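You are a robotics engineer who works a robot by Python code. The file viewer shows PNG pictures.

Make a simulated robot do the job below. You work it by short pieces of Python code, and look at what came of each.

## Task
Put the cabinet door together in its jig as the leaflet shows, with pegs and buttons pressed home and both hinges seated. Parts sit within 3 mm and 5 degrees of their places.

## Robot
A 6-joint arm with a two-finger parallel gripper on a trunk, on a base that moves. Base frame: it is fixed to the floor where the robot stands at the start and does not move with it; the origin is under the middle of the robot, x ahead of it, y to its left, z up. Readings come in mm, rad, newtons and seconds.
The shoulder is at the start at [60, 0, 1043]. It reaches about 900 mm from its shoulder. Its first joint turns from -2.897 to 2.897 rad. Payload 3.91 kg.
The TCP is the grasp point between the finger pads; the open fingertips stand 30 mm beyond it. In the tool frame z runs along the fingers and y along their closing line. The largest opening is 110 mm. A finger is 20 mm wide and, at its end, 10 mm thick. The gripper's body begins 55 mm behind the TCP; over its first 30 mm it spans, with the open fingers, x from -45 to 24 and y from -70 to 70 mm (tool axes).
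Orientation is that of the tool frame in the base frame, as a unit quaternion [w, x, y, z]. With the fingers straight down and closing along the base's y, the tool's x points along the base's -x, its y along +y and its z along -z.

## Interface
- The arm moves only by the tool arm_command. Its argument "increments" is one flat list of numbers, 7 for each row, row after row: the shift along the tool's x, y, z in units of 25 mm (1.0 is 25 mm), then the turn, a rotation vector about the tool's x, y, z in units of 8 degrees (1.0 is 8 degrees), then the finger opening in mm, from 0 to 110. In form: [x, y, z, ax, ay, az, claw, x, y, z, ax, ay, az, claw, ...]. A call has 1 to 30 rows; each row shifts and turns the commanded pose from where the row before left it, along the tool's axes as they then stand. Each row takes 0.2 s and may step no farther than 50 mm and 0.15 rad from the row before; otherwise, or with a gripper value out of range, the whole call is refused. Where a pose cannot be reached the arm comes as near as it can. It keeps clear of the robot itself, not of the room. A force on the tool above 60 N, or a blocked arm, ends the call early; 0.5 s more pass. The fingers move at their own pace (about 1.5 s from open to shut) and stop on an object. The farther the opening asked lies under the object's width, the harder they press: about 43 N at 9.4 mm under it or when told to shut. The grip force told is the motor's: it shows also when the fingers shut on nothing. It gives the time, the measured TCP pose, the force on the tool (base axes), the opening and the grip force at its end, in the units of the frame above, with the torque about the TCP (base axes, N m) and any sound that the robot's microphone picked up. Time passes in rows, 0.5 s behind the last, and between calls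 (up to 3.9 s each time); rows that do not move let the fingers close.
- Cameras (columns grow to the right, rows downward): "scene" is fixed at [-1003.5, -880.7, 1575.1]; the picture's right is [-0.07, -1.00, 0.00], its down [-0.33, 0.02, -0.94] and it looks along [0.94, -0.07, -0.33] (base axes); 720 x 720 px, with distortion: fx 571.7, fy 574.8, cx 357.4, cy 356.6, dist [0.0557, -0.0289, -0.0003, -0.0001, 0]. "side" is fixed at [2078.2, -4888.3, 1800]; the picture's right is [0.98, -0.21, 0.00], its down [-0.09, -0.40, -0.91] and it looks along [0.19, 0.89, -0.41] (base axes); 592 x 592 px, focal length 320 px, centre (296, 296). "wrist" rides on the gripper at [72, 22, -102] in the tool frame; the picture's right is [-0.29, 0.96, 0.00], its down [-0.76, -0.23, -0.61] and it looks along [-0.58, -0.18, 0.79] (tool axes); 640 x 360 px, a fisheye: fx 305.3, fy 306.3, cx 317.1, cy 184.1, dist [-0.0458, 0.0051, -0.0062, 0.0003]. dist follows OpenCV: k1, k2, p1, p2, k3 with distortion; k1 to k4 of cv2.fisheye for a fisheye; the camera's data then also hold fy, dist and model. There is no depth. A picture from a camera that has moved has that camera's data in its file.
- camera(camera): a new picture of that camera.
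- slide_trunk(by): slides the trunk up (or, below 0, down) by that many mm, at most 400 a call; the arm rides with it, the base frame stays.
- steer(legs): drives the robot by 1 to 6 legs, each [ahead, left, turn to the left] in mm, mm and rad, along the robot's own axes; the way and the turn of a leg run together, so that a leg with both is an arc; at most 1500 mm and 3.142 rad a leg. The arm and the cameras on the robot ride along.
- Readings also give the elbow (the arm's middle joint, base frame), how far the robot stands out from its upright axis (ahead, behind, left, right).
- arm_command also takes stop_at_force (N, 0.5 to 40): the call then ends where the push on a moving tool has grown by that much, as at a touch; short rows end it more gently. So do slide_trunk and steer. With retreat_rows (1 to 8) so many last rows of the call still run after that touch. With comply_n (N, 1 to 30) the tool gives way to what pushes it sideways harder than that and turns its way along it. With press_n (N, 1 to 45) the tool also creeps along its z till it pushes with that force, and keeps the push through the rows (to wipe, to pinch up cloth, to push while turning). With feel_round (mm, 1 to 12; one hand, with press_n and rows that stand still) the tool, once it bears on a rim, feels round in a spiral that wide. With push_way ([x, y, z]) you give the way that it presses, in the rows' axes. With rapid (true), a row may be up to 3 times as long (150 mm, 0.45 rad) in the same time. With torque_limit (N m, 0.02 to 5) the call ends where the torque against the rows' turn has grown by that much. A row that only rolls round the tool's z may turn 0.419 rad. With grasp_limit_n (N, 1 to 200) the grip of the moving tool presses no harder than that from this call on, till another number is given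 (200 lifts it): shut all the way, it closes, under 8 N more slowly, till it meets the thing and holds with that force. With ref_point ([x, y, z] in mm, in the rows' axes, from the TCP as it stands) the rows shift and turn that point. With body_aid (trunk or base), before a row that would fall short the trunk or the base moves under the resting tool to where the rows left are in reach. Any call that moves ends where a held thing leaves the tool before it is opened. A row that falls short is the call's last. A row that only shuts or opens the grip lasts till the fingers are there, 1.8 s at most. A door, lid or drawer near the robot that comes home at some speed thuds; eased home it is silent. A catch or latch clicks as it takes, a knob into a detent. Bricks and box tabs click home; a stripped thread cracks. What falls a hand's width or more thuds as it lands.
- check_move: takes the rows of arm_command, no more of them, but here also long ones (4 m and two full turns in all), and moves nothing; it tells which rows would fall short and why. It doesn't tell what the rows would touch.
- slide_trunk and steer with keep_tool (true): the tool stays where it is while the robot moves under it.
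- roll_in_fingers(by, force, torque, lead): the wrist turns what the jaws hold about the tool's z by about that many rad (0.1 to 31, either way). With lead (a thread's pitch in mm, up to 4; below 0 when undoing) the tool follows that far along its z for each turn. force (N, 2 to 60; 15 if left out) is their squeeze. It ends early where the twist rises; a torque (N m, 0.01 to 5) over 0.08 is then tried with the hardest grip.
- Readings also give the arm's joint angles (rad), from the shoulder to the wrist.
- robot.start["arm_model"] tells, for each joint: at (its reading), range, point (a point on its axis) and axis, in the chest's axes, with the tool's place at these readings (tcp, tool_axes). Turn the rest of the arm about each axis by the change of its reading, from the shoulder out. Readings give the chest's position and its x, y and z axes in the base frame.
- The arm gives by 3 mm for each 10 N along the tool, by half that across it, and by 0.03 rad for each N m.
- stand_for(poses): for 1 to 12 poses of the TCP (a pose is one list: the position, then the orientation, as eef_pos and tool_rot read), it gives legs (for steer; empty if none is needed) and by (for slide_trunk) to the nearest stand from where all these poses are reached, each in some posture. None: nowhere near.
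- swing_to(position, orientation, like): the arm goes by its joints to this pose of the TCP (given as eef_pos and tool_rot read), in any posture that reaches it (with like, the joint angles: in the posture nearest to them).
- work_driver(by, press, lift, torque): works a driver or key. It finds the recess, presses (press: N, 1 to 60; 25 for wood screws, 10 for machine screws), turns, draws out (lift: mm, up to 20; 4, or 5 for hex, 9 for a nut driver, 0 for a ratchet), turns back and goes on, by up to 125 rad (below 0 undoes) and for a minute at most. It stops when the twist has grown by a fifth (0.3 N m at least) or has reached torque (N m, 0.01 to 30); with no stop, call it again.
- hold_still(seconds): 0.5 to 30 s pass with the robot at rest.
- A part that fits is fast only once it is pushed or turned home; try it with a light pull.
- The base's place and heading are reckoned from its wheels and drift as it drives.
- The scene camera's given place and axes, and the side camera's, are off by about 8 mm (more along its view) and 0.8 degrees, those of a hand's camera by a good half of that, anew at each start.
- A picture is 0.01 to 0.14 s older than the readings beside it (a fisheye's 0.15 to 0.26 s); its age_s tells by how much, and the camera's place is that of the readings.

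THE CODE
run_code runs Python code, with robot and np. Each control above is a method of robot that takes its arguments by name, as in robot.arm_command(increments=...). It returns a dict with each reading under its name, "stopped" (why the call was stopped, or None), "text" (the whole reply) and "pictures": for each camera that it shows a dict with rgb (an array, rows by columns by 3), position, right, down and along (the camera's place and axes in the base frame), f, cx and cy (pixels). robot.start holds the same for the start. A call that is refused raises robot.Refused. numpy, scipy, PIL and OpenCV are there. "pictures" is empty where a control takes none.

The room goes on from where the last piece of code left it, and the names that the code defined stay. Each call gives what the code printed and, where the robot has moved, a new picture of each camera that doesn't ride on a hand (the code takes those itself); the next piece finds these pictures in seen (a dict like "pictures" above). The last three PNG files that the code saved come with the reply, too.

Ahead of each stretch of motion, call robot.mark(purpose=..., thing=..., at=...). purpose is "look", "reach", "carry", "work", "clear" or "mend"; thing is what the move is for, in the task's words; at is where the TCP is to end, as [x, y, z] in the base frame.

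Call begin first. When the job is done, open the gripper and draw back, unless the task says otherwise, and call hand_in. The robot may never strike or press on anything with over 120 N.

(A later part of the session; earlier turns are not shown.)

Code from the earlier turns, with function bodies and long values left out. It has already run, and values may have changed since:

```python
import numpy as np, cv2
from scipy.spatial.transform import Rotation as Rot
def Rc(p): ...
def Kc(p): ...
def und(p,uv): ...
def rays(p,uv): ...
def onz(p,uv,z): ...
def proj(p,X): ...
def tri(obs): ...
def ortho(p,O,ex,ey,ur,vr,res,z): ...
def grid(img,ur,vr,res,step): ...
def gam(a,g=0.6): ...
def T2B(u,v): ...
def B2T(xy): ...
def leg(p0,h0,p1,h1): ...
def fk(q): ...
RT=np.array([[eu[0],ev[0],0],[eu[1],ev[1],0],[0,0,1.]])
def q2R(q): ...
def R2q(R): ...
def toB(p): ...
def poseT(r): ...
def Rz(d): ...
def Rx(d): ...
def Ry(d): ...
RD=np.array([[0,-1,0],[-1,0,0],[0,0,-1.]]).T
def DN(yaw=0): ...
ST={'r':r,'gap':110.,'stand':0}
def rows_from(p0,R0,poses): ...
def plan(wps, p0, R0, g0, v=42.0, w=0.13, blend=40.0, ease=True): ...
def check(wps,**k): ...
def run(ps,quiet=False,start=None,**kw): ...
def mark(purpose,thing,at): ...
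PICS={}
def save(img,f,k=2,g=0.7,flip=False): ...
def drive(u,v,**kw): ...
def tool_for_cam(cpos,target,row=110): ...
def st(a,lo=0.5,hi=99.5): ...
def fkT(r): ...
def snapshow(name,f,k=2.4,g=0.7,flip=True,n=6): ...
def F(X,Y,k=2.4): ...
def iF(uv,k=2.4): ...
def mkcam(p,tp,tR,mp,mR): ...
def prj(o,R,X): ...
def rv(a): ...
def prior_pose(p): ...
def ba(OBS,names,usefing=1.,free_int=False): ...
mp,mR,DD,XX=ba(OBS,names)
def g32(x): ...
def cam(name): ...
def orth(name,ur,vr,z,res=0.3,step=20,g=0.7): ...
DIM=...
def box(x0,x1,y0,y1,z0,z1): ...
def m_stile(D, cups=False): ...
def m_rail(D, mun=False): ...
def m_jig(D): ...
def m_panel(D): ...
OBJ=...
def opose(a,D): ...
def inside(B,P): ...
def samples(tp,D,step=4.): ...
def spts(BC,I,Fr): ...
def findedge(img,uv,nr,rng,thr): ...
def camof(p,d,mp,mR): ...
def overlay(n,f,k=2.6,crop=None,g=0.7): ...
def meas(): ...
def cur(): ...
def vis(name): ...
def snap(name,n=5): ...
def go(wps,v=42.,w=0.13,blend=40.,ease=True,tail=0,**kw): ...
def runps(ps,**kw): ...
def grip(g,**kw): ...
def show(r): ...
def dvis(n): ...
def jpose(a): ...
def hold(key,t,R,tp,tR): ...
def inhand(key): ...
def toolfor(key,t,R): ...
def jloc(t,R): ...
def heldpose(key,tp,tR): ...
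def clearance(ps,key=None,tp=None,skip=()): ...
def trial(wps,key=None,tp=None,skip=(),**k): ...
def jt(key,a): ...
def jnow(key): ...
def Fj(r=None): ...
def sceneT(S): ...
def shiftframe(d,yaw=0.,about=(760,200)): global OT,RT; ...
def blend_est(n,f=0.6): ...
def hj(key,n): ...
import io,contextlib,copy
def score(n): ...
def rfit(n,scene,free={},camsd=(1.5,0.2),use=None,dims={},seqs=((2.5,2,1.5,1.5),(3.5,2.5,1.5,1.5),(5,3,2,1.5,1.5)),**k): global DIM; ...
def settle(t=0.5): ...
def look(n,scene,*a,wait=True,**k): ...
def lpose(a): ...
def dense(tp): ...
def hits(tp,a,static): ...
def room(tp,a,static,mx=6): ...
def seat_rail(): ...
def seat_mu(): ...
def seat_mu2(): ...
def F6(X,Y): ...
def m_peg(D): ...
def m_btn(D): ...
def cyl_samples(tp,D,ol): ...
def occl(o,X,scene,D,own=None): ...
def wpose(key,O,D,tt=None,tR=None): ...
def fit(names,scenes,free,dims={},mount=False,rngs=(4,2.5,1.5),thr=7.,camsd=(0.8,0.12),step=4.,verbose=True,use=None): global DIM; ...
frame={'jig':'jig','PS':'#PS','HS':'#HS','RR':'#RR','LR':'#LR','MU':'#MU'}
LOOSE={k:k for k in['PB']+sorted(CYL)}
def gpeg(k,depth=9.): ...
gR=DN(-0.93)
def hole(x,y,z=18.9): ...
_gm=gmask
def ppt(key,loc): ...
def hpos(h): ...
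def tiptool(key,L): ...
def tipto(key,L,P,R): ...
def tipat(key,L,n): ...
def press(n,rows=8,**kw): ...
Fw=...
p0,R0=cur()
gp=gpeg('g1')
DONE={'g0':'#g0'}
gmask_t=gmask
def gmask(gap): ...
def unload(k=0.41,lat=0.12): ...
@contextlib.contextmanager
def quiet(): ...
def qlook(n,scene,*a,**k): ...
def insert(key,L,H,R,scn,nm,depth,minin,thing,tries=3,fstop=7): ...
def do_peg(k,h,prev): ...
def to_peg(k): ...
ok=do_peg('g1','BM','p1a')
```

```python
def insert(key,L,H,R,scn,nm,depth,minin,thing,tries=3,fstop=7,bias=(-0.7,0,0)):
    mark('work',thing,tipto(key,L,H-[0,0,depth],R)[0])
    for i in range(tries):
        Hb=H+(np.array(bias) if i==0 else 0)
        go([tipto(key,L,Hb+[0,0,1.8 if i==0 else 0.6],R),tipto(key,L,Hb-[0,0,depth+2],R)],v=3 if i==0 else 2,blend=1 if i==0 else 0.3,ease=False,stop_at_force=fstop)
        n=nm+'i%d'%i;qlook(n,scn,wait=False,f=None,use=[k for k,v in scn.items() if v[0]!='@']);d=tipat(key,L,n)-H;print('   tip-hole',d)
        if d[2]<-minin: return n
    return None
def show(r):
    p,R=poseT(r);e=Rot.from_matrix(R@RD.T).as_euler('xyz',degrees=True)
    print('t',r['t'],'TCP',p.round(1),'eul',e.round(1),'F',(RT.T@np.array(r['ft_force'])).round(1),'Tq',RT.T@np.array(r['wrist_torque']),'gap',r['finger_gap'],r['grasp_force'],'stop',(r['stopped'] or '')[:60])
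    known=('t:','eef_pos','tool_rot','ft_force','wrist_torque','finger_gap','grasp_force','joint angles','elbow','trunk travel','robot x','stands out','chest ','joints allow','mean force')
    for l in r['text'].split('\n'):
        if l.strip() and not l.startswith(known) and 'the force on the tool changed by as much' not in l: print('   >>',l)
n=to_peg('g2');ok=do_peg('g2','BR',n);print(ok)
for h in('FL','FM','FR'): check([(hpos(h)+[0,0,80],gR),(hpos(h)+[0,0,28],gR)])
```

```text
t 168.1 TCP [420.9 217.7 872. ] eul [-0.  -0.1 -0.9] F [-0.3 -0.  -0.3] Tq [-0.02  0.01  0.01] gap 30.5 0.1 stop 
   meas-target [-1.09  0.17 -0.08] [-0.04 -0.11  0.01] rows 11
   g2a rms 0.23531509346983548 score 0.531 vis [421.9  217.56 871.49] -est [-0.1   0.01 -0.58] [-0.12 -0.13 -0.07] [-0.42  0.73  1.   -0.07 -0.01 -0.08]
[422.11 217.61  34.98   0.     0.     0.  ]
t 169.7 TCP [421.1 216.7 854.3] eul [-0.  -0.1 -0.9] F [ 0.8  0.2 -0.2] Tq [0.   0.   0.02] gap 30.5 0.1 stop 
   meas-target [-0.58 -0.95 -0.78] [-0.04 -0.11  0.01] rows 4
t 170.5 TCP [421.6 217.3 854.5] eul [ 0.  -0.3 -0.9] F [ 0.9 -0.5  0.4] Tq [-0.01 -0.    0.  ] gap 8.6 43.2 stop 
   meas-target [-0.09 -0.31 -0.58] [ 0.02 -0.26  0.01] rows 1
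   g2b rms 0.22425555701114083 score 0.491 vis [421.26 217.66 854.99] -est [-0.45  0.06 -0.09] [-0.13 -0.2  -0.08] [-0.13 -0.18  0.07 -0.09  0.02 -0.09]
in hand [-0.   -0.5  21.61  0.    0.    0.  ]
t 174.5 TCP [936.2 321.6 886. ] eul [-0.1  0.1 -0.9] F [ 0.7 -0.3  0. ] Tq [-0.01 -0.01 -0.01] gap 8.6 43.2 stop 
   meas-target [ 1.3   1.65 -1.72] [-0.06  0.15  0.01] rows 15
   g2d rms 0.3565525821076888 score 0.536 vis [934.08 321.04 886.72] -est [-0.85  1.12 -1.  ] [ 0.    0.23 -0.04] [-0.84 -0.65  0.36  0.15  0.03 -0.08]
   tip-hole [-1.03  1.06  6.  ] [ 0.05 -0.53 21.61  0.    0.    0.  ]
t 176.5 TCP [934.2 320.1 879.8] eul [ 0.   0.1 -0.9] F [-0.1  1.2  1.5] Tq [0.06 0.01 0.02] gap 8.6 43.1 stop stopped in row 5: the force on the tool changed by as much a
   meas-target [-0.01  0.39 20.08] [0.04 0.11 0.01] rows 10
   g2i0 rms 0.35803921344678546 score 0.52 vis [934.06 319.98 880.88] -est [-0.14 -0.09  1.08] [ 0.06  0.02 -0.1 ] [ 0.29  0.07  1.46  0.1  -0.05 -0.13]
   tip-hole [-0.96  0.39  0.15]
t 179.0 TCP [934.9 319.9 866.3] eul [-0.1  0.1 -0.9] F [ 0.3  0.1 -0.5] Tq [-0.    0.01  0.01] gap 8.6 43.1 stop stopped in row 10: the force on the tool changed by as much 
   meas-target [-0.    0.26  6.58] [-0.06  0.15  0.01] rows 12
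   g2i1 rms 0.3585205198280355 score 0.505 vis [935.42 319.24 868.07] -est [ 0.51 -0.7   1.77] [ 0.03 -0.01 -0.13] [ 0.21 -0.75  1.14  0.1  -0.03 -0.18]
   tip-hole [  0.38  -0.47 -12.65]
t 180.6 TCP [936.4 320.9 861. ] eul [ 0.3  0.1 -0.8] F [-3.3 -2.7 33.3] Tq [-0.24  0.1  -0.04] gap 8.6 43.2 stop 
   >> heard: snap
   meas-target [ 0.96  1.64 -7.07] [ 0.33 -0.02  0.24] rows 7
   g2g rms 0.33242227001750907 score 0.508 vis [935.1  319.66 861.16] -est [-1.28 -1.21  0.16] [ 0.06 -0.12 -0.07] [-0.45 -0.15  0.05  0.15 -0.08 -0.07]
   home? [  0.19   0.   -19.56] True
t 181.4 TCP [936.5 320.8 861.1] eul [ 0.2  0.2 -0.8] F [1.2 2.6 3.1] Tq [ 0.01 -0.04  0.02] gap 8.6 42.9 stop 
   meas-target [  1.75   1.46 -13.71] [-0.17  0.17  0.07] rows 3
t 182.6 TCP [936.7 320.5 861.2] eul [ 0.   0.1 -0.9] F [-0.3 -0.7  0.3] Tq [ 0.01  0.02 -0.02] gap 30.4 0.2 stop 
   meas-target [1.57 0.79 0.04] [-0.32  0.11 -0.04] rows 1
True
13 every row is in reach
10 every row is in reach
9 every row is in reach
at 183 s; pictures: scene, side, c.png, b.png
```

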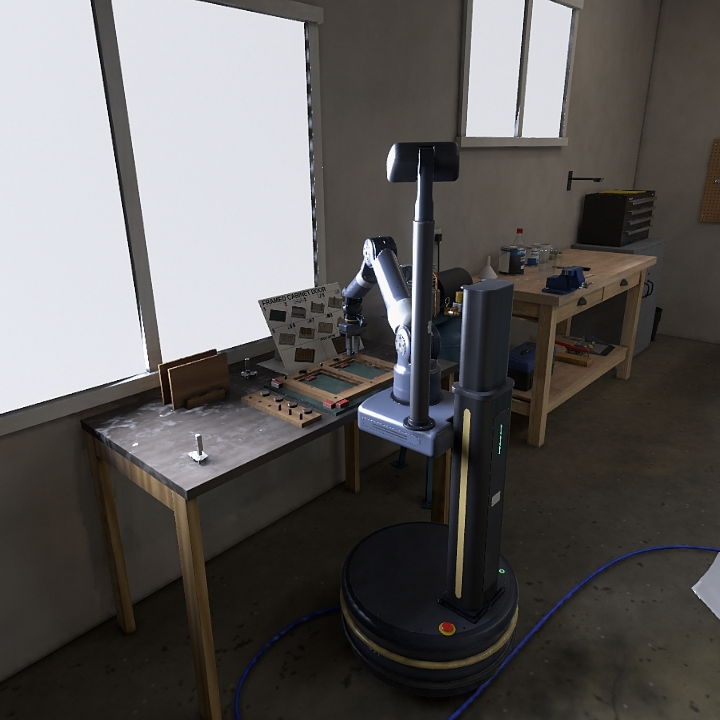

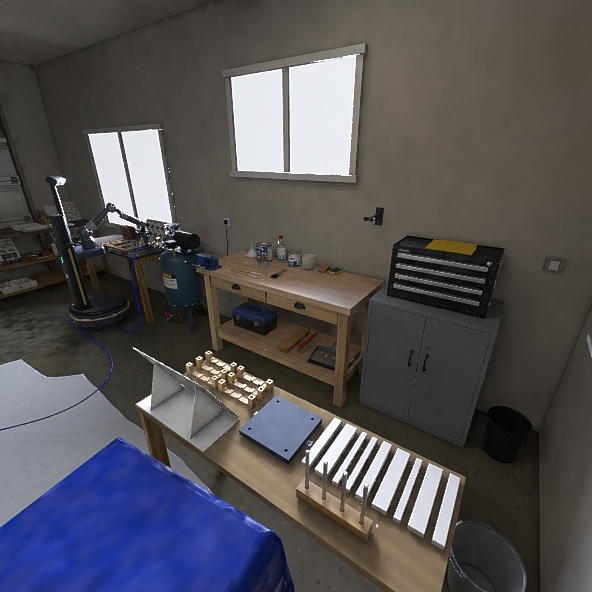

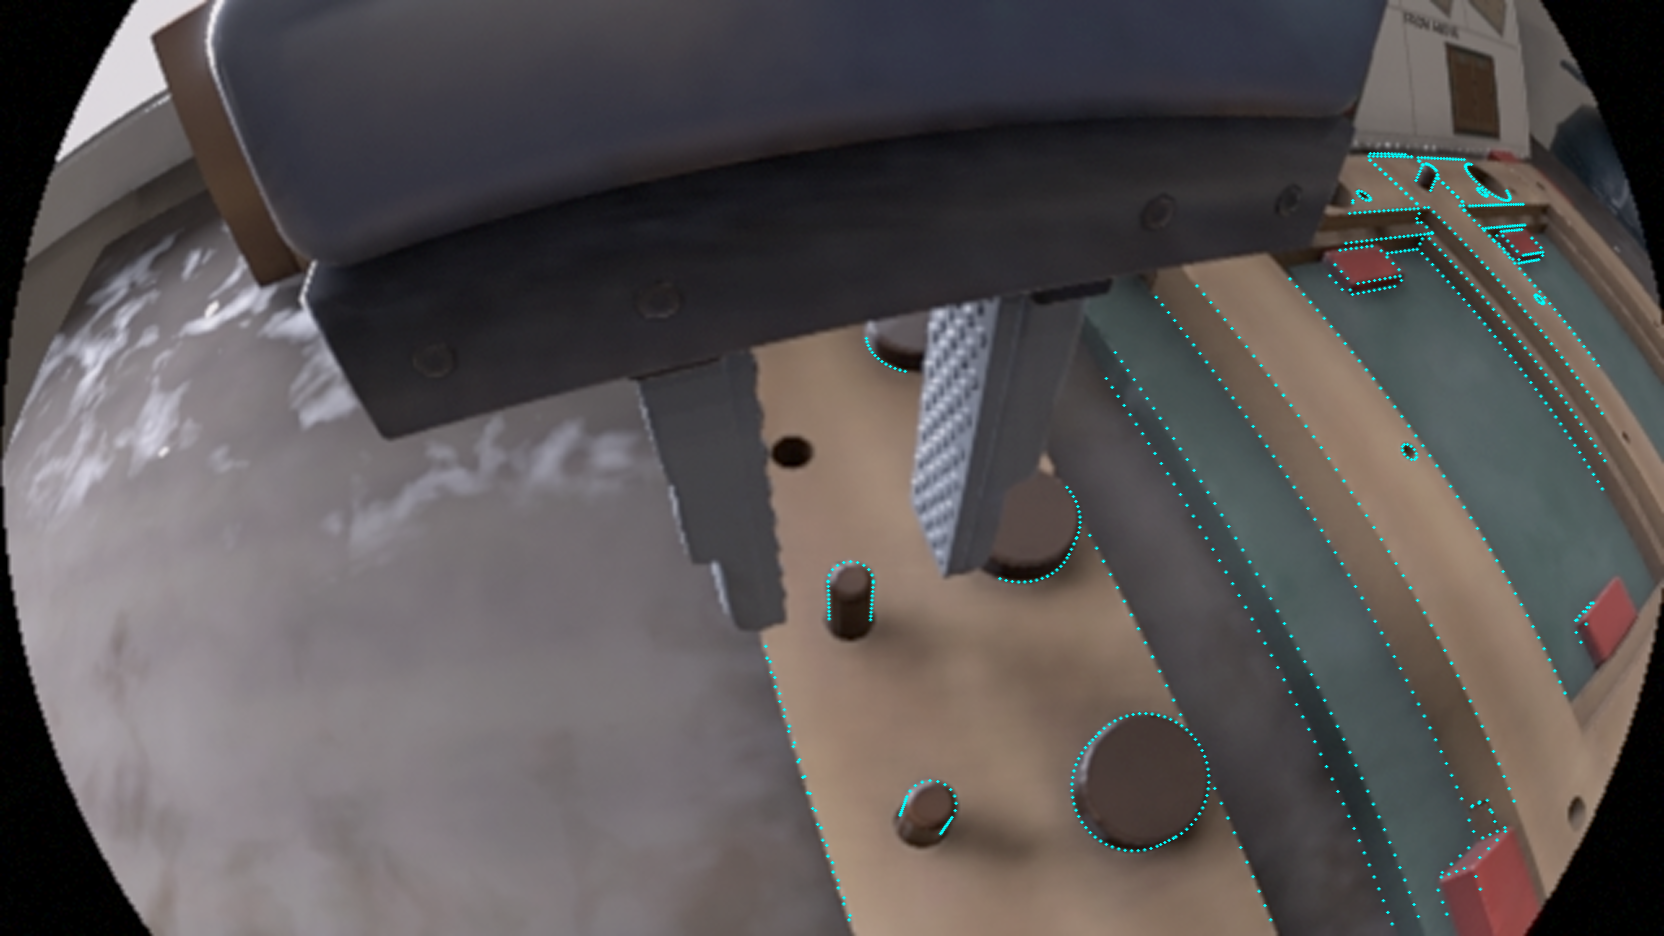

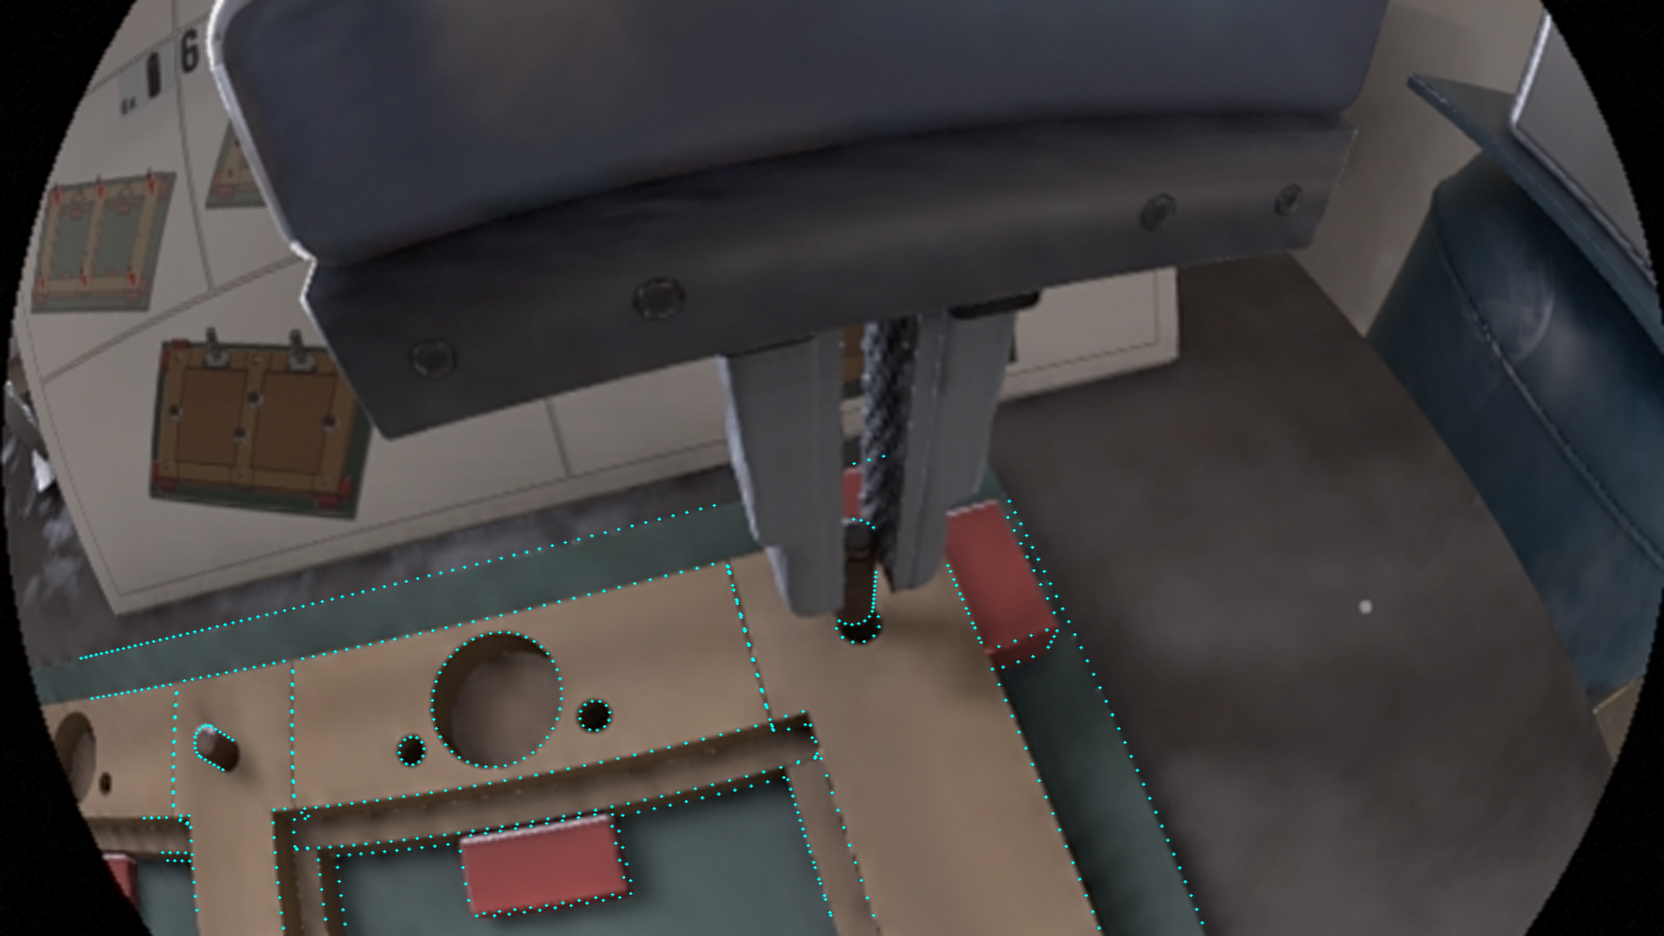

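```python
insert.__defaults__=(3,7,(-0.2,0,0))
n=to_peg('g3');ok=do_peg('g3','FR',n);print(ok)
```

```text
t 186.7 TCP [423.8 166.3 868.9] eul [-0.6 -0.3 -0.9] F [0.3 0.4 0.1] Tq [ 0.   -0.01 -0.01] gap 30.4 0.0 stop 
   meas-target [ 2.68 -1.42 -2.93] [-0.6  -0.25  0.01] rows 15
   g3a rms 0.2738767194882284 score 0.58 vis [423.16 165.95 870.69] -est [ 2.02 -1.81 -1.14] [-0.52 -0.24  0.08] [-0.95  0.12  1.39  0.03 -0.02  0.05]
[421.49 167.85  34.74   0.     0.     0.  ]
t 188.3 TCP [422.2 166.4 853.3] eul [-0.3 -0.  -0.9] F [ 0.9 -0.3  0.2] Tq [-0.03  0.01 -0.01] gap 30.4 0.1 stop 
   meas-target [ 1.11 -1.45 -1.54] [-0.26 -0.02  0.01] rows 4
t 189.1 TCP [421.9 166.1 853.7] eul [-0.2 -0.2 -0.9] F [-0.9  0.1 -0.6] Tq [-0.04 -0.02  0.03] gap 8.2 42.9 stop 
   meas-target [ 0.83 -1.74 -1.14] [-0.19 -0.17  0.01] rows 1
   g3b rms 0.2777227047599873 score 0.526 vis [421.22 166.62 854.43] -est [ 0.12 -1.23 -0.41] [-0.22 -0.05  0.1 ] [-0.85  0.28  0.86  0.02  0.06  0.06]
in hand [-1.31 -0.5  21.29  0.    0.    0.  ]
t 193.2 TCP [932.1  70.4 884.7] eul [ 0.   0.1 -0.8] F [0.6 0.4 0.6] Tq [-0.01 -0.01  0.02] gap 8.2 42.9 stop 
   meas-target [ 1.16  1.82 -2.7 ] [0.04 0.11 0.12] rows 15
   g3d rms 0.27622637975505243 score 0.543 vis [932.25  71.33 885.73] -est [ 1.33  2.72 -1.67] [-0.09  0.08  0.11] [ 0.15  1.01  0.95 -0.08 -0.03 -0.04]
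   tip-hole [1.27 2.54 5.32] [-1.21 -0.52 21.29  0.    0.    0.  ]
t 196.0 TCP [930.2  68.5 867.2] eul [ 0.   0.  -0.8] F [ 1.9  1.2 -2.7] Tq [ 0.08 -0.12 -0.03] gap 8.2 42.7 stop stopped in row 9: the force on the tool changed by as much a
   meas-target [-0.51  0.08  7.8 ] [0.   0.   0.12] rows 10
   g3i0 rms 0.26340956767341406 score 0.49 vis [931.08  68.37 866.61] -est [ 0.89 -0.12 -0.59] [ 0.03 -0.01  0.02] [0.07 0.18 0.33 0.06 0.   0.01]
   tip-hole [  0.19  -0.01 -13.79]
t 197.6 TCP [930.2  68.5 859.1] eul [ 0.3  0.  -0.8] F [ 0.7 -2.8 33. ] Tq [-0.01  0.06 -0.01] gap 8.2 42.8 stop 
   >> heard: snap
   meas-target [-0.89  0.12 -7.51] [ 0.23  0.03 -0.02] rows 7
   g3g rms 0.30544709206837495 score 0.445 vis [931.06  68.27 861.02] -est [ 0.86 -0.22  1.92] [-0.15  0.02  0.02] [ 0.66 -0.46  1.4  -0.16  0.04  0.06]
   home? [  0.12  -0.34 -19.38] True
t 198.6 TCP [930.8  67.9 860.8] eul [-0.1 -0.1 -0.8] F [ 4.4 -0.5 -2.9] Tq [-0.01 -0.21 -0.03] gap 8.2 42.6 stop 
   meas-target [ -0.31  -0.07 -13.75] [-0.26 -0.1  -0.02] rows 3
t 200.2 TCP [930.3  67.6 860.8] eul [-0.1 -0.2 -0.7] F [ 1.   0.3 -0.2] Tq [-0.01 -0.01  0.02] gap 30.5 0.0 stop 
   meas-target [-0.71 -0.63 -0.22] [-0.2  -0.25  0.13] rows 1
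True
at 200 s; pictures: scene, side, c.png, b.png
```

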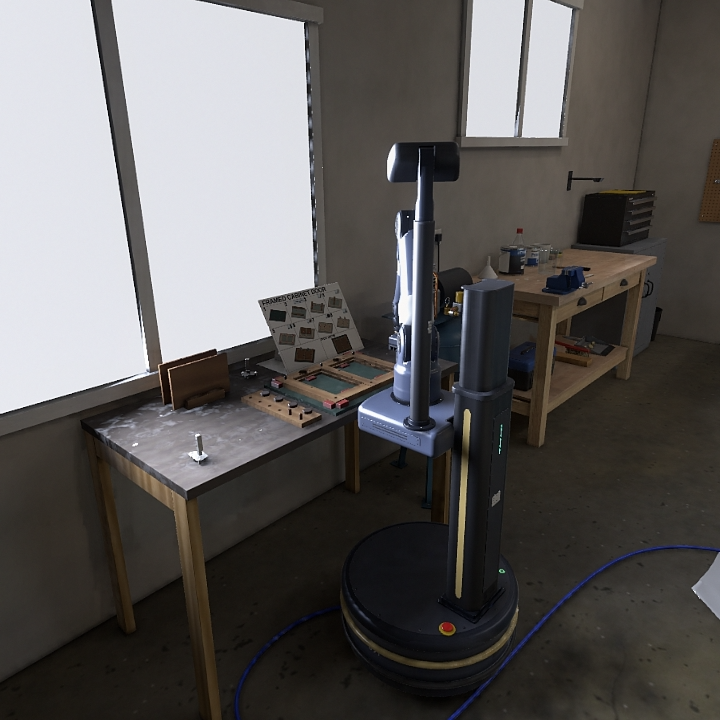

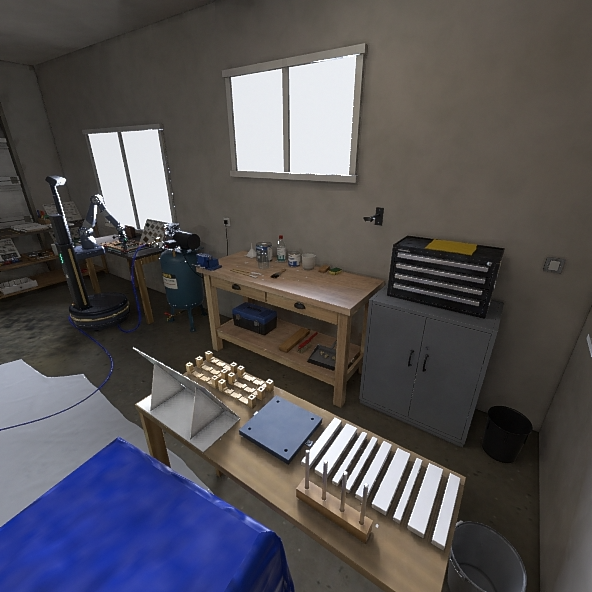

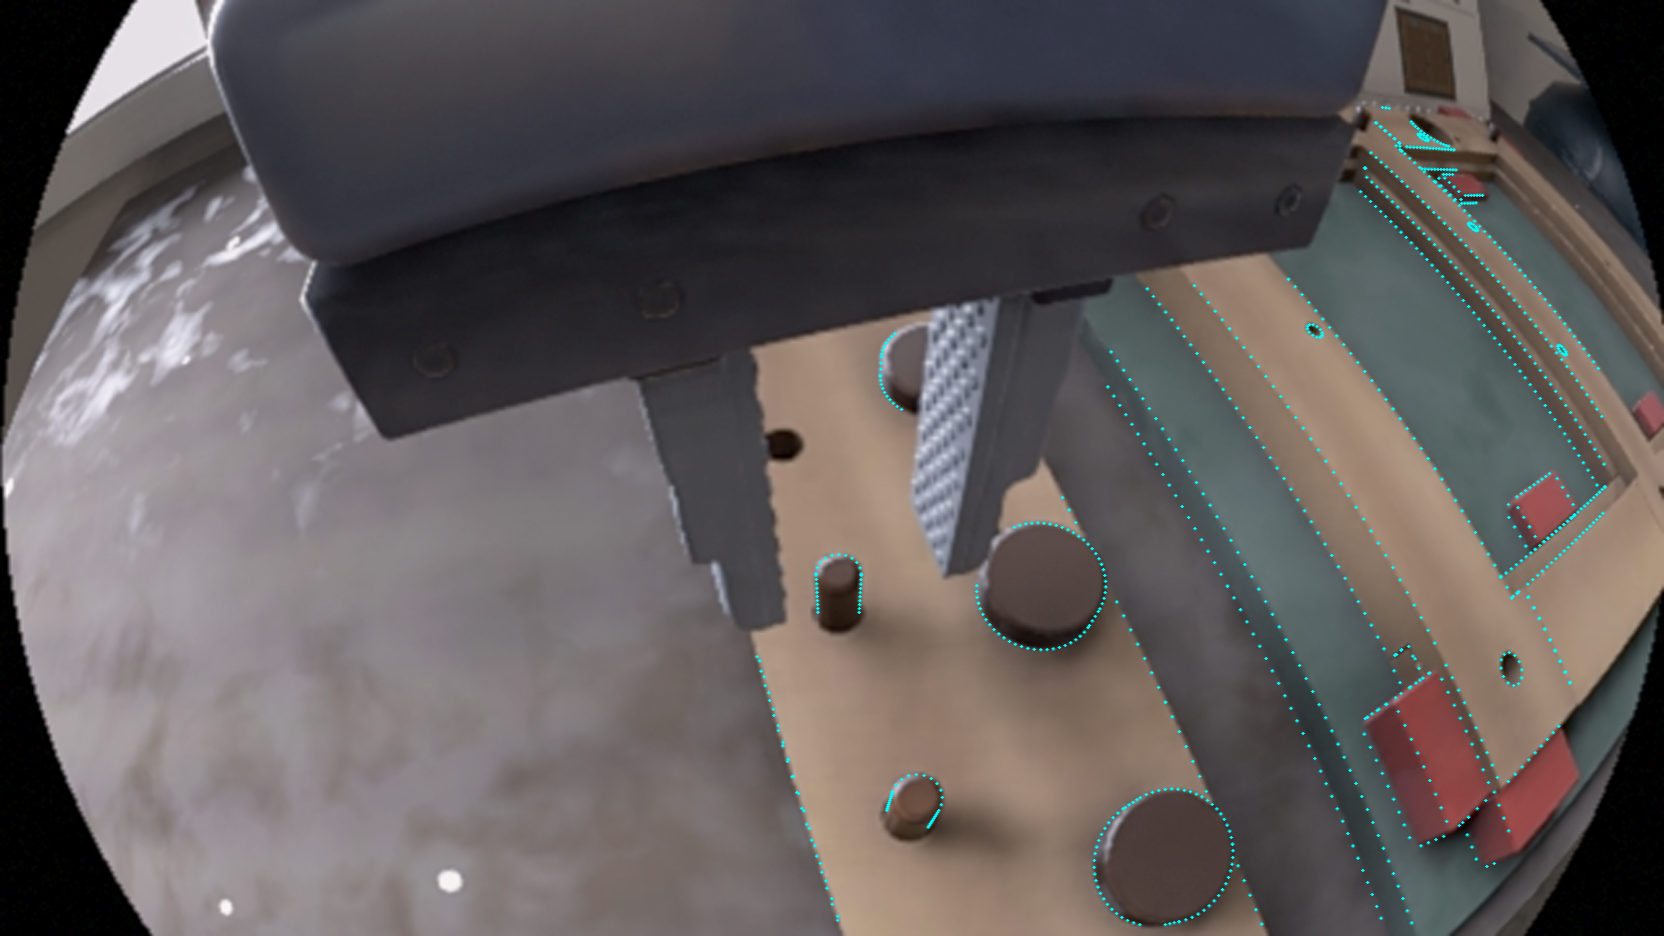

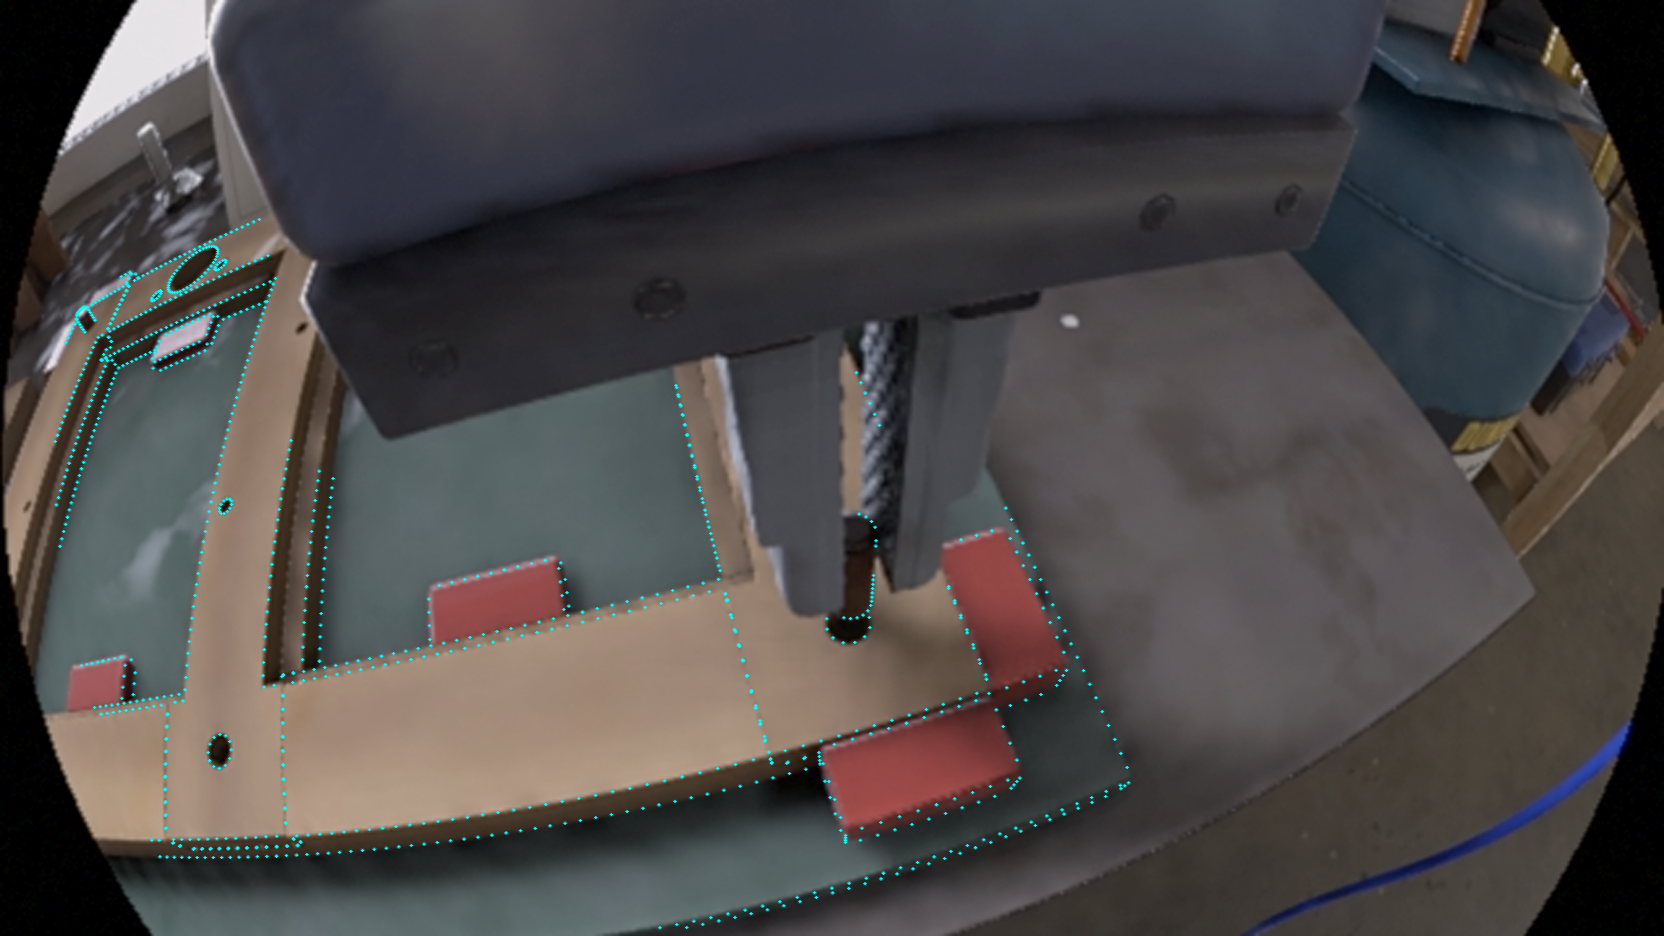

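```python
n=to_peg('g4');ok=do_peg('g4','FM',n);print(ok)
if ok:
    n=to_peg('g5');ok=do_peg('g5','FL',n);print(ok)
```

```text
t 204.2 TCP [421.2 117.3 873.8] eul [-0.1  0.1 -1.2] F [-0.1 -0.2  0.8] Tq [ 0.01  0.01 -0.02] gap 30.5 0.0 stop 
   meas-target [ 0.7 -0.5  1.9] [-0.06  0.15 -0.24] rows 15
   g4a rms 0.2896772739005162 score 0.533 vis [419.72 117.06 876.04] -est [-0.78 -0.74  4.14] [-0.08  0.24 -0.21] [-1.25 -0.28  1.91  0.08  0.13  0.03]
[420.62 118.08  34.82   0.     0.     0.  ]
t 206.0 TCP [419.5 118.7 854.7] eul [-0.1  0.1 -1.2] F [ 0.2 -0.4  0.2] Tq [-0.01  0.01 -0.05] gap 30.5 0.0 stop 
   meas-target [-0.74  0.62 -0.22] [-0.06  0.15 -0.24] rows 4
t 206.7 TCP [418.8 118.7 854.7] eul [-0.2  0.1 -0.8] F [0.6 0.4 0.5] Tq [ 0.01 -0.01  0.01] gap 8.4 43.6 stop 
   meas-target [-1.44  0.61 -0.22] [-0.21  0.09  0.12] rows 1
   g4b rms 0.2912507572265354 score 0.507 vis [419.47 118.94 855.86] -est [-0.75  0.85  0.95] [-0.13  0.1   0.3 ] [0.04 0.37 1.24 0.07 0.07 0.12]
in hand [ 0.79 -0.5  22.65  0.    0.    0.  ]
t 210.0 TCP [757.8  71.8 888.3] eul [ 0.2 -0.2 -1.2] F [0.1 0.2 0.5] Tq [-0.01 -0.03  0.01] gap 8.4 42.5 stop 
   meas-target [ 1.74 -1.76 -0.46] [ 0.17 -0.19 -0.24] rows 11
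   g4d rms 0.30484282036599186 score 0.533 vis [757.18  71.86 889.13] -est [ 1.09 -1.74  0.37] [ 0.06 -0.06 -0.22] [ 0.27  0.76  0.52 -0.07  0.05  0.  ]
   tip-hole [ 1.17 -1.9   7.36] [ 1.   -0.53 22.66  0.    0.    0.  ]
t 212.1 TCP [756.4  72.5 879.5] eul [ 0.1 -0.1 -1.3] F [ 0.  -1.4 -0.6] Tq [-0.06  0.01 -0.03] gap 8.4 43.0 stop stopped in row 5: the force on the tool changed by as much a
   meas-target [ 0.54 -0.99 18.73] [ 0.06 -0.15 -0.35] rows 10
   g4i0 rms 0.31998469464825174 score 0.525 vis [756.93  72.79 880.67] -est [0.53 0.26 1.17] [0.06 0.07 0.1 ] [0.49 0.42 1.41 0.07 0.05 0.06]
   tip-hole [ 0.94 -0.62 -1.1 ]
t 213.6 TCP [755.   71.2 880. ] eul [ 0.2 -0.2 -0.7] F [ 1.3 -0.6  1.3] Tq [ 0.01 -0.01 -0.02] gap 8.4 43.1 stop stopped in row 5: the force on the tool changed by as much a
   meas-target [-1.06 -2.28 19.23] [ 0.17 -0.19  0.27] rows 12
   g4i1 rms 0.3228032661851529 score 0.51 vis [755.04  73.   880.73] -est [0.04 1.76 0.73] [-0.13  0.08  0.02] [ 0.07  1.6   0.46 -0.11  0.07  0.05]
   tip-hole [-0.91 -0.48 -1.03]
t 216.2 TCP [755.6  73.7 867.5] eul [-0.2 -0.2 -1.1] F [ 2.1 -0.3 -0.5] Tq [-0.02 -0.06  0.  ] gap 8.4 42.5 stop stopped in row 11: the force on the tool changed by as much 
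   meas-target [-0.45  0.2   6.73] [-0.19 -0.17 -0.14] rows 12
   g4i2 rms 0.3097584357673862 score 0.498 vis [756.19  73.84 868.31] -est [0.58 0.12 0.81] [-0.07  0.04 -0.13] [ 0.82  0.77  1.05 -0.04  0.11 -0.08]
   tip-hole [  0.24   0.08 -13.45]
t 217.8 TCP [756.4  73.  859.7] eul [ 0.3  0.  -1.1] F [ 1.9 -1.5 32.8] Tq [-0.15 -0.05  0.01] gap 8.4 42.9 stop 
   >> heard: snap
   meas-target [ 0.2  -0.88 -8.61] [0.52 0.14 0.13] rows 7
   g4g rms 0.30651494023776454 score 0.41 vis [756.14  73.8  860.82] -est [-0.26  0.85  1.12] [-0.06 -0.09 -0.14] [ 0.47  1.26  0.98 -0.01 -0.05 -0.14]
   home? [  0.13   0.17 -20.95] True
t 218.8 TCP [755.7  74.4 862.9] eul [ 0.2 -0.1 -1.1] F [ 3.   0.5 -5.8] Tq [ 0.07 -0.15  0.03] gap 8.4 43.2 stop 
   meas-target [ -0.69   0.73 -11.37] [ 0.01 -0.02  0.14] rows 3
t 220.2 TCP [755.7  74.  862.6] eul [ 0.  -0.3 -1.2] F [ 0.1 -0.6 -0.3] Tq [-0.01 -0.    0.03] gap 30.4 0.0 stop 
   meas-target [-0.39  0.2   1.78] [-0.18 -0.19  0.04] rows 1
True
t 223.5 TCP [420.8  63.4 876.4] eul [-0.1  0.  -1.2] F [ 0.4 -0.7  0.6] Tq [ 0.03 -0.01 -0.03] gap 30.4 0.0 stop 
   meas-target [ 1.12 -4.38  4.5 ] [-0.11  0.04 -0.24] rows 11
   g5a rms 0.2874036084319691 score 0.397 vis [419.14  65.27 877.72] -est [-0.56 -2.53  5.81] [-0.23  0.15 -0.06] [-0.79  0.87  1.02 -0.07  0.08  0.16]
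[419.99  67.82  34.81   0.     0.     0.  ]
t 225.1 TCP [420.2  66.8 854.6] eul [-0.2  0.1 -1.2] F [ 0.3 -0.4 -0.2] Tq [-0.    0.01  0.  ] gap 30.4 0.3 stop 
   meas-target [ 0.63 -1.01 -0.31] [-0.21  0.09 -0.24] rows 4
t 225.9 TCP [420.9  66.7 855.6] eul [-0.1 -0.1 -0.7] F [ 0.9  0.1 -0.1] Tq [ 0.03  0.05 -0.01] gap 8.7 43.5 stop 
   meas-target [ 1.27 -1.08  0.69] [-0.15 -0.06  0.27] rows 1
   g5b rms 0.2857949712710774 score 0.431 vis [419.96  67.56 857.36] -est [ 0.37 -0.26  2.45] [-0.23  0.12  0.43] [-0.81  0.1   1.78  0.03  0.12  0.13]
in hand [-0.35 -0.5  24.15  0.    0.    0.  ]
t 227.7 TCP [582.7  75.2 887.4] eul [ 0.4 -0.  -1. ] F [ 0.2 -0.4  0.2] Tq [ 0.01  0.01 -0.01] gap 8.7 42.6 stop 
   meas-target [ 1.05  0.19 -2.86] [ 0.36 -0.03 -0.09] rows 7
   g5d rms 0.32980414200767416 score 0.456 vis [582.79  75.26 889.01] -est [ 1.15  0.23 -1.25] [ 0.31 -0.03 -0.16] [-0.96  0.18  1.11 -0.07  0.03  0.03]
   tip-hole [1.18 0.51 5.75] [-0.35 -0.5  24.15  0.    0.    0.  ]
t 229.7 TCP [582.1  73.5 880.8] eul [ 0.3 -0.1 -1.2] F [ 0.7 -0.1  2.4] Tq [-0.03 -0.05  0.  ] gap 8.7 43.3 stop stopped in row 5: the force on the tool changed by as much a
   meas-target [ 0.7  -1.21 18.54] [ 0.32 -0.13 -0.24] rows 10
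   g5i0 rms 0.3311782608235448 score 0.441 vis [581.51  73.47 882.17] -est [-0.64 -0.05  1.37] [-0.08  0.01  0.06] [-0.5   0.26  0.88 -0.11  0.    0.08]
   tip-hole [-0.02 -1.04 -1.08]
t 232.3 TCP [581.7  74.8 868.1] eul [-0.1  0.  -1.2] F [ 0.9 -0.9 -1. ] Tq [-0.07 -0.06 -0.03] gap 8.7 42.7 stop stopped in row 11: the force on the tool changed by as much 
   meas-target [0.06 0.05 5.84] [-0.11  0.04 -0.24] rows 12
   g5i1 rms 0.32963558433646073 score 0.432 vis [581.24  75.69 868.95] -est [-0.47  0.9   0.85] [-0.08  0.07  0.06] [ 0.04  0.84  1.11 -0.1   0.05  0.04]
   tip-hole [ -0.51   0.78 -14.32]
t 233.8 TCP [581.3  76.1 859.6] eul [ 0.2  0.2 -1.1] F [ 0.7 -1.3 32.7] Tq [-0.07 -0.11 -0.06] gap 8.7 43.0 stop 
   >> heard: snap
   meas-target [ 0.1   0.44 -9.35] [0.38 0.05 0.05] rows 7
   g5g rms 0.322899170472046 score 0.372 vis [581.31  75.59 861.15] -est [-0.03 -0.53  1.55] [-0.03 -0.   -0.16] [ 0.51  0.18  1.27 -0.02 -0.02 -0.11]
   home? [ -0.49   0.72 -22.11] True
t 235.0 TCP [581.7  76.2 863. ] eul [-0.3  0.1 -1. ] F [ 1.8  0.2 -3.9] Tq [-0.08 -0.02  0.01] gap 8.6 43.0 stop 
   meas-target [  0.3    0.77 -11.56] [-0.49 -0.03  0.2 ] rows 3
t 236.3 TCP [581.4  75.9 861.8] eul [ 0.   0.  -1.1] F [ 0.2 -0.6  0.5] Tq [0.01 0.02 0.01] gap 30.3 0.1 stop 
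   meas-target [0.1  0.32 0.65] [-0.17 -0.17  0.16] rows 1
True
at 236 s; pictures: scene, side, c.png, b.png
```

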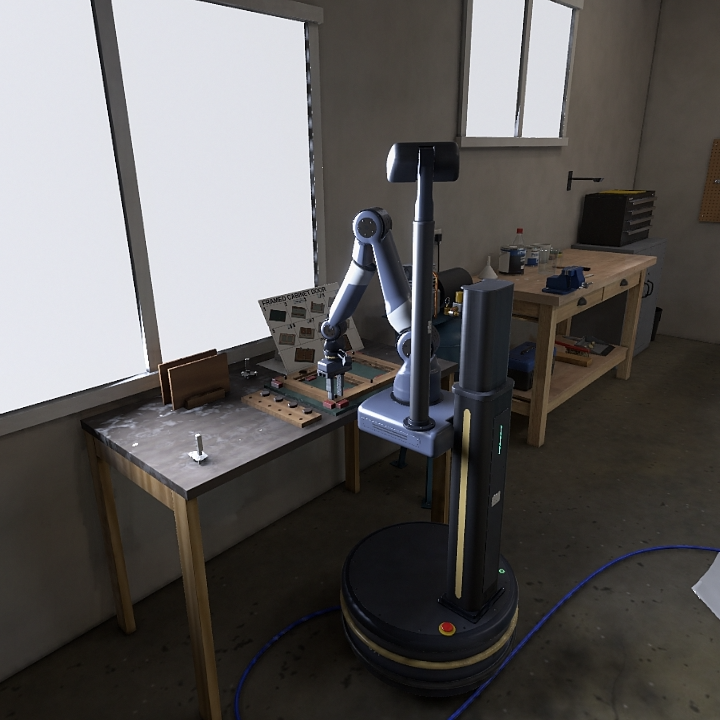

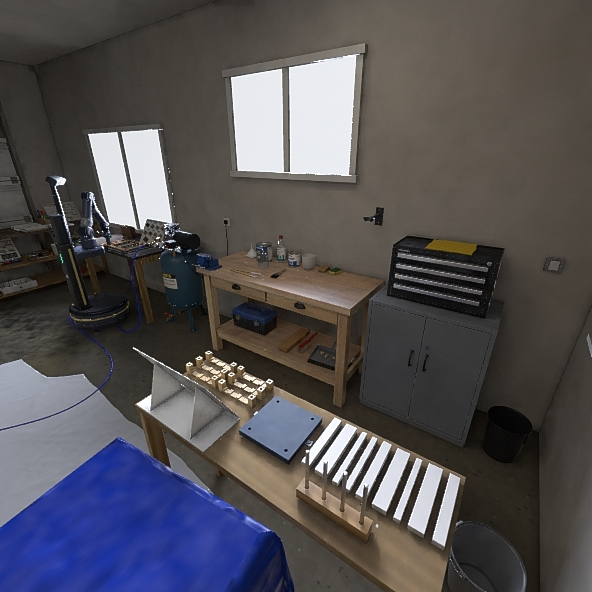

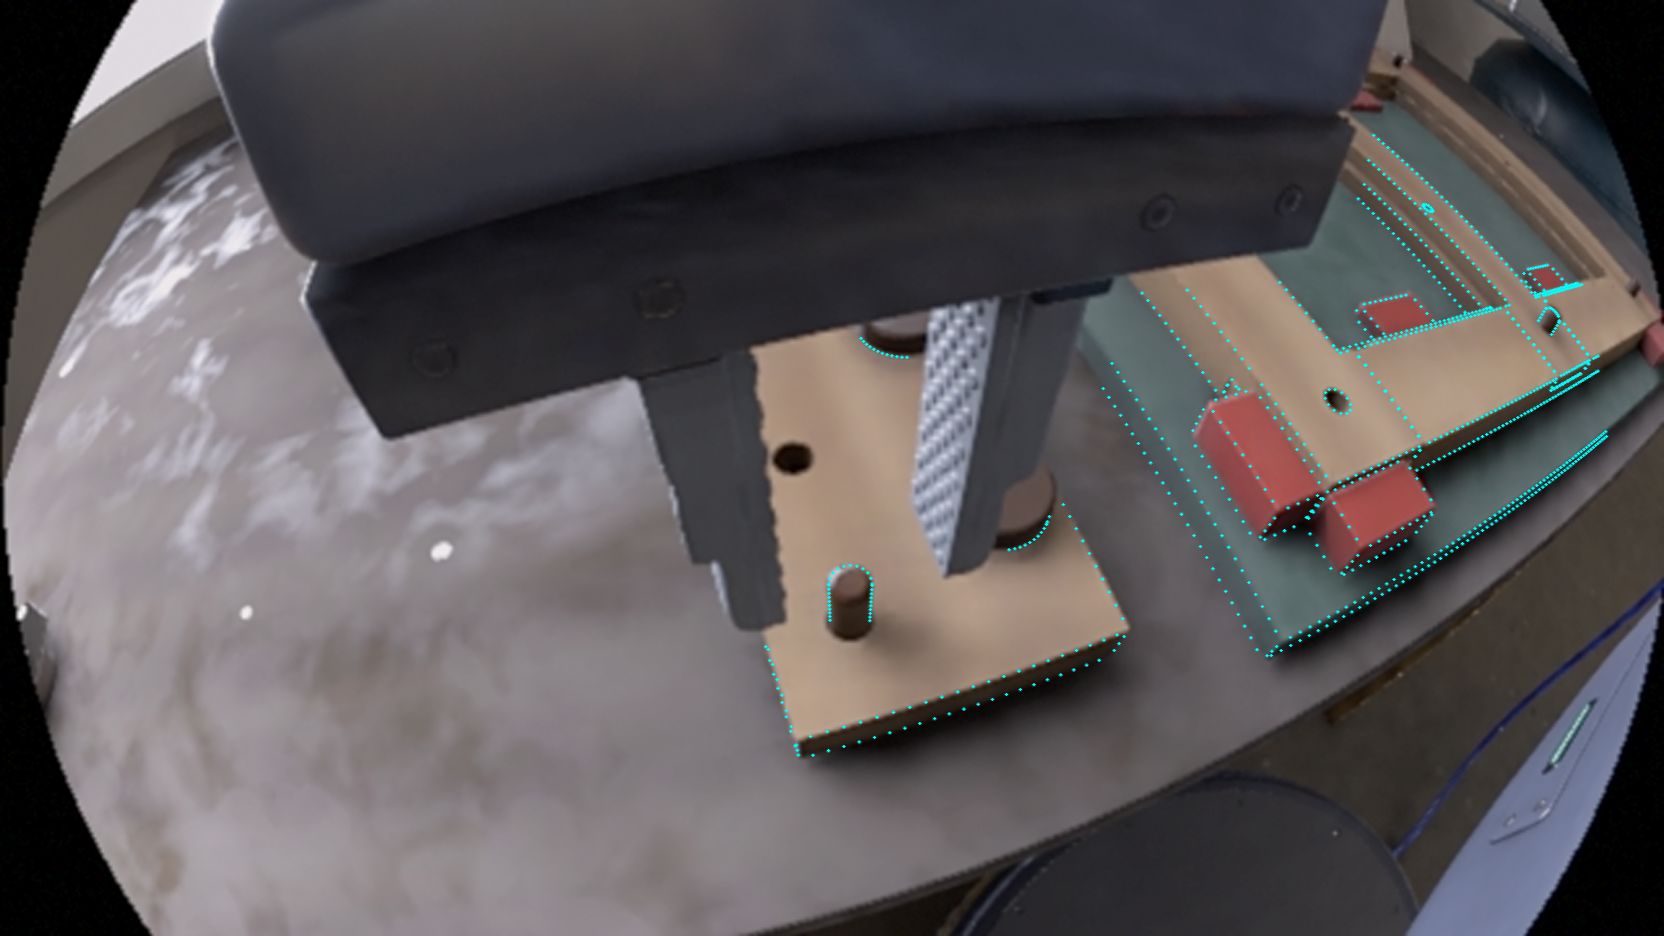

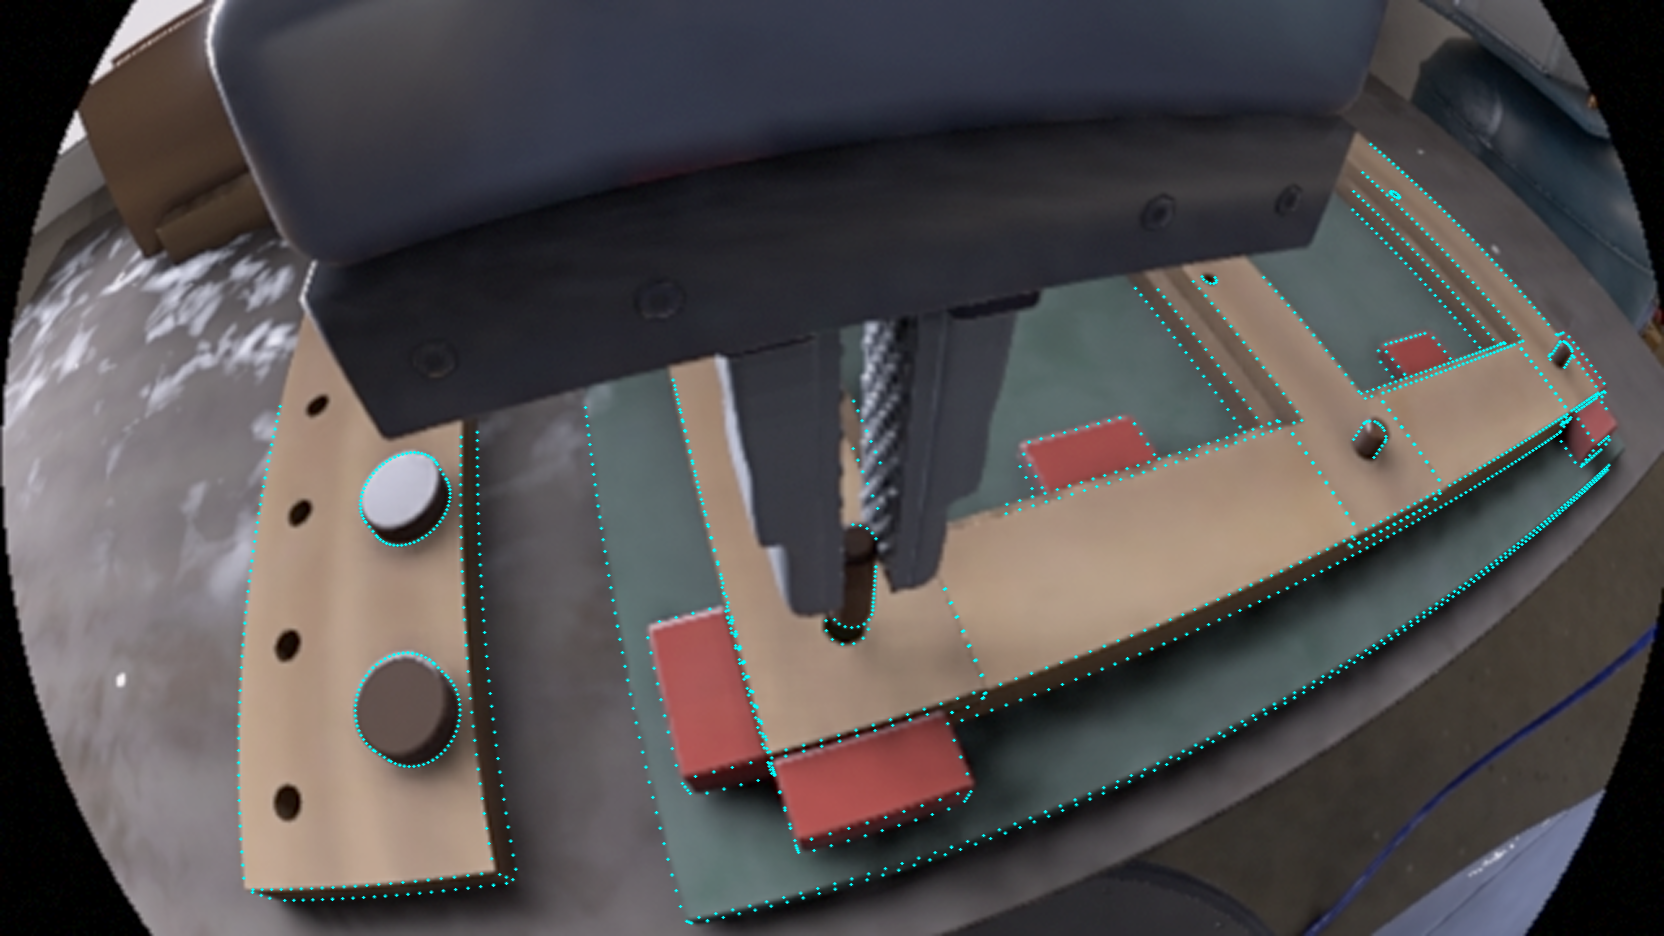

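```python
def crop(n,x0,y0,x1,y1): return PICS[n]['rgb'][::-1,::-1][y0:y1,x0:x1]
rows_=[np.hstack([crop(n,305,180,355,250) for n in ns]) for ns in(('p0d','g1d','g2d','g3d','g4d','g5d'),('p0g','g1g','g2g','g3g','g4g','g5g'))]
save(np.vstack(rows_),'a.png',5.5,0.5)
for n,ks in(('g1d',['g0']),('g2d',['g1']),('g5d',['g3','g4']),('g4d',['g3','g2','g0'])):
    o=copy.deepcopy(OBJ);fit([n],{n:{**frame,**{k:'#'+k for k in ks}}},{'#'+k:(0.2,0.2,3,0,0,0) for k in ks},camsd=(0,0),use=ks,rngs=(3,2,1.5),verbose=False);print([round(o['#'+k][2],1) for k in ks])
```

```text
#g0 [-174.93  124.68   30.91    0.      0.      0.  ] sd [0.19 0.16 0.51 0.   0.   0.  ]
rms 0.26234133574451773
[np.float64(30.3)]
#g1 [ -0.12 124.79  30.67   0.     0.     0.  ] sd [0.19 0.15 0.54 0.   0.   0.  ]
rms 0.23614552398408453
[np.float64(30.1)]
#g3 [ 174.97 -125.24   29.35    0.      0.      0.  ] sd [0.2  0.19 0.75 0.   0.   0.  ]
#g4 [   0.08 -124.89   29.84    0.      0.      0.  ] sd [0.2  0.17 0.39 0.   0.   0.  ]
rms 0.3120520760576077
[np.float64(29.5), np.float64(27.9)]
#g3 [ 174.94 -125.16   30.02    0.      0.      0.  ] sd [0.2  0.16 0.38 0.   0.   0.  ]
#g2 [174.95 124.94  29.29   0.     0.     0.  ] sd [0.2 0.2 3.  0.  0.  0. ]
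#g0 [-174.93  124.68   30.91    0.      0.      0.  ] sd [0.2 0.2 3.  0.  0.  0. ]
rms 0.20877421723203773
[np.float64(29.4), np.float64(29.3), np.float64(30.9)]
at 236 s; pictures: a.png
```

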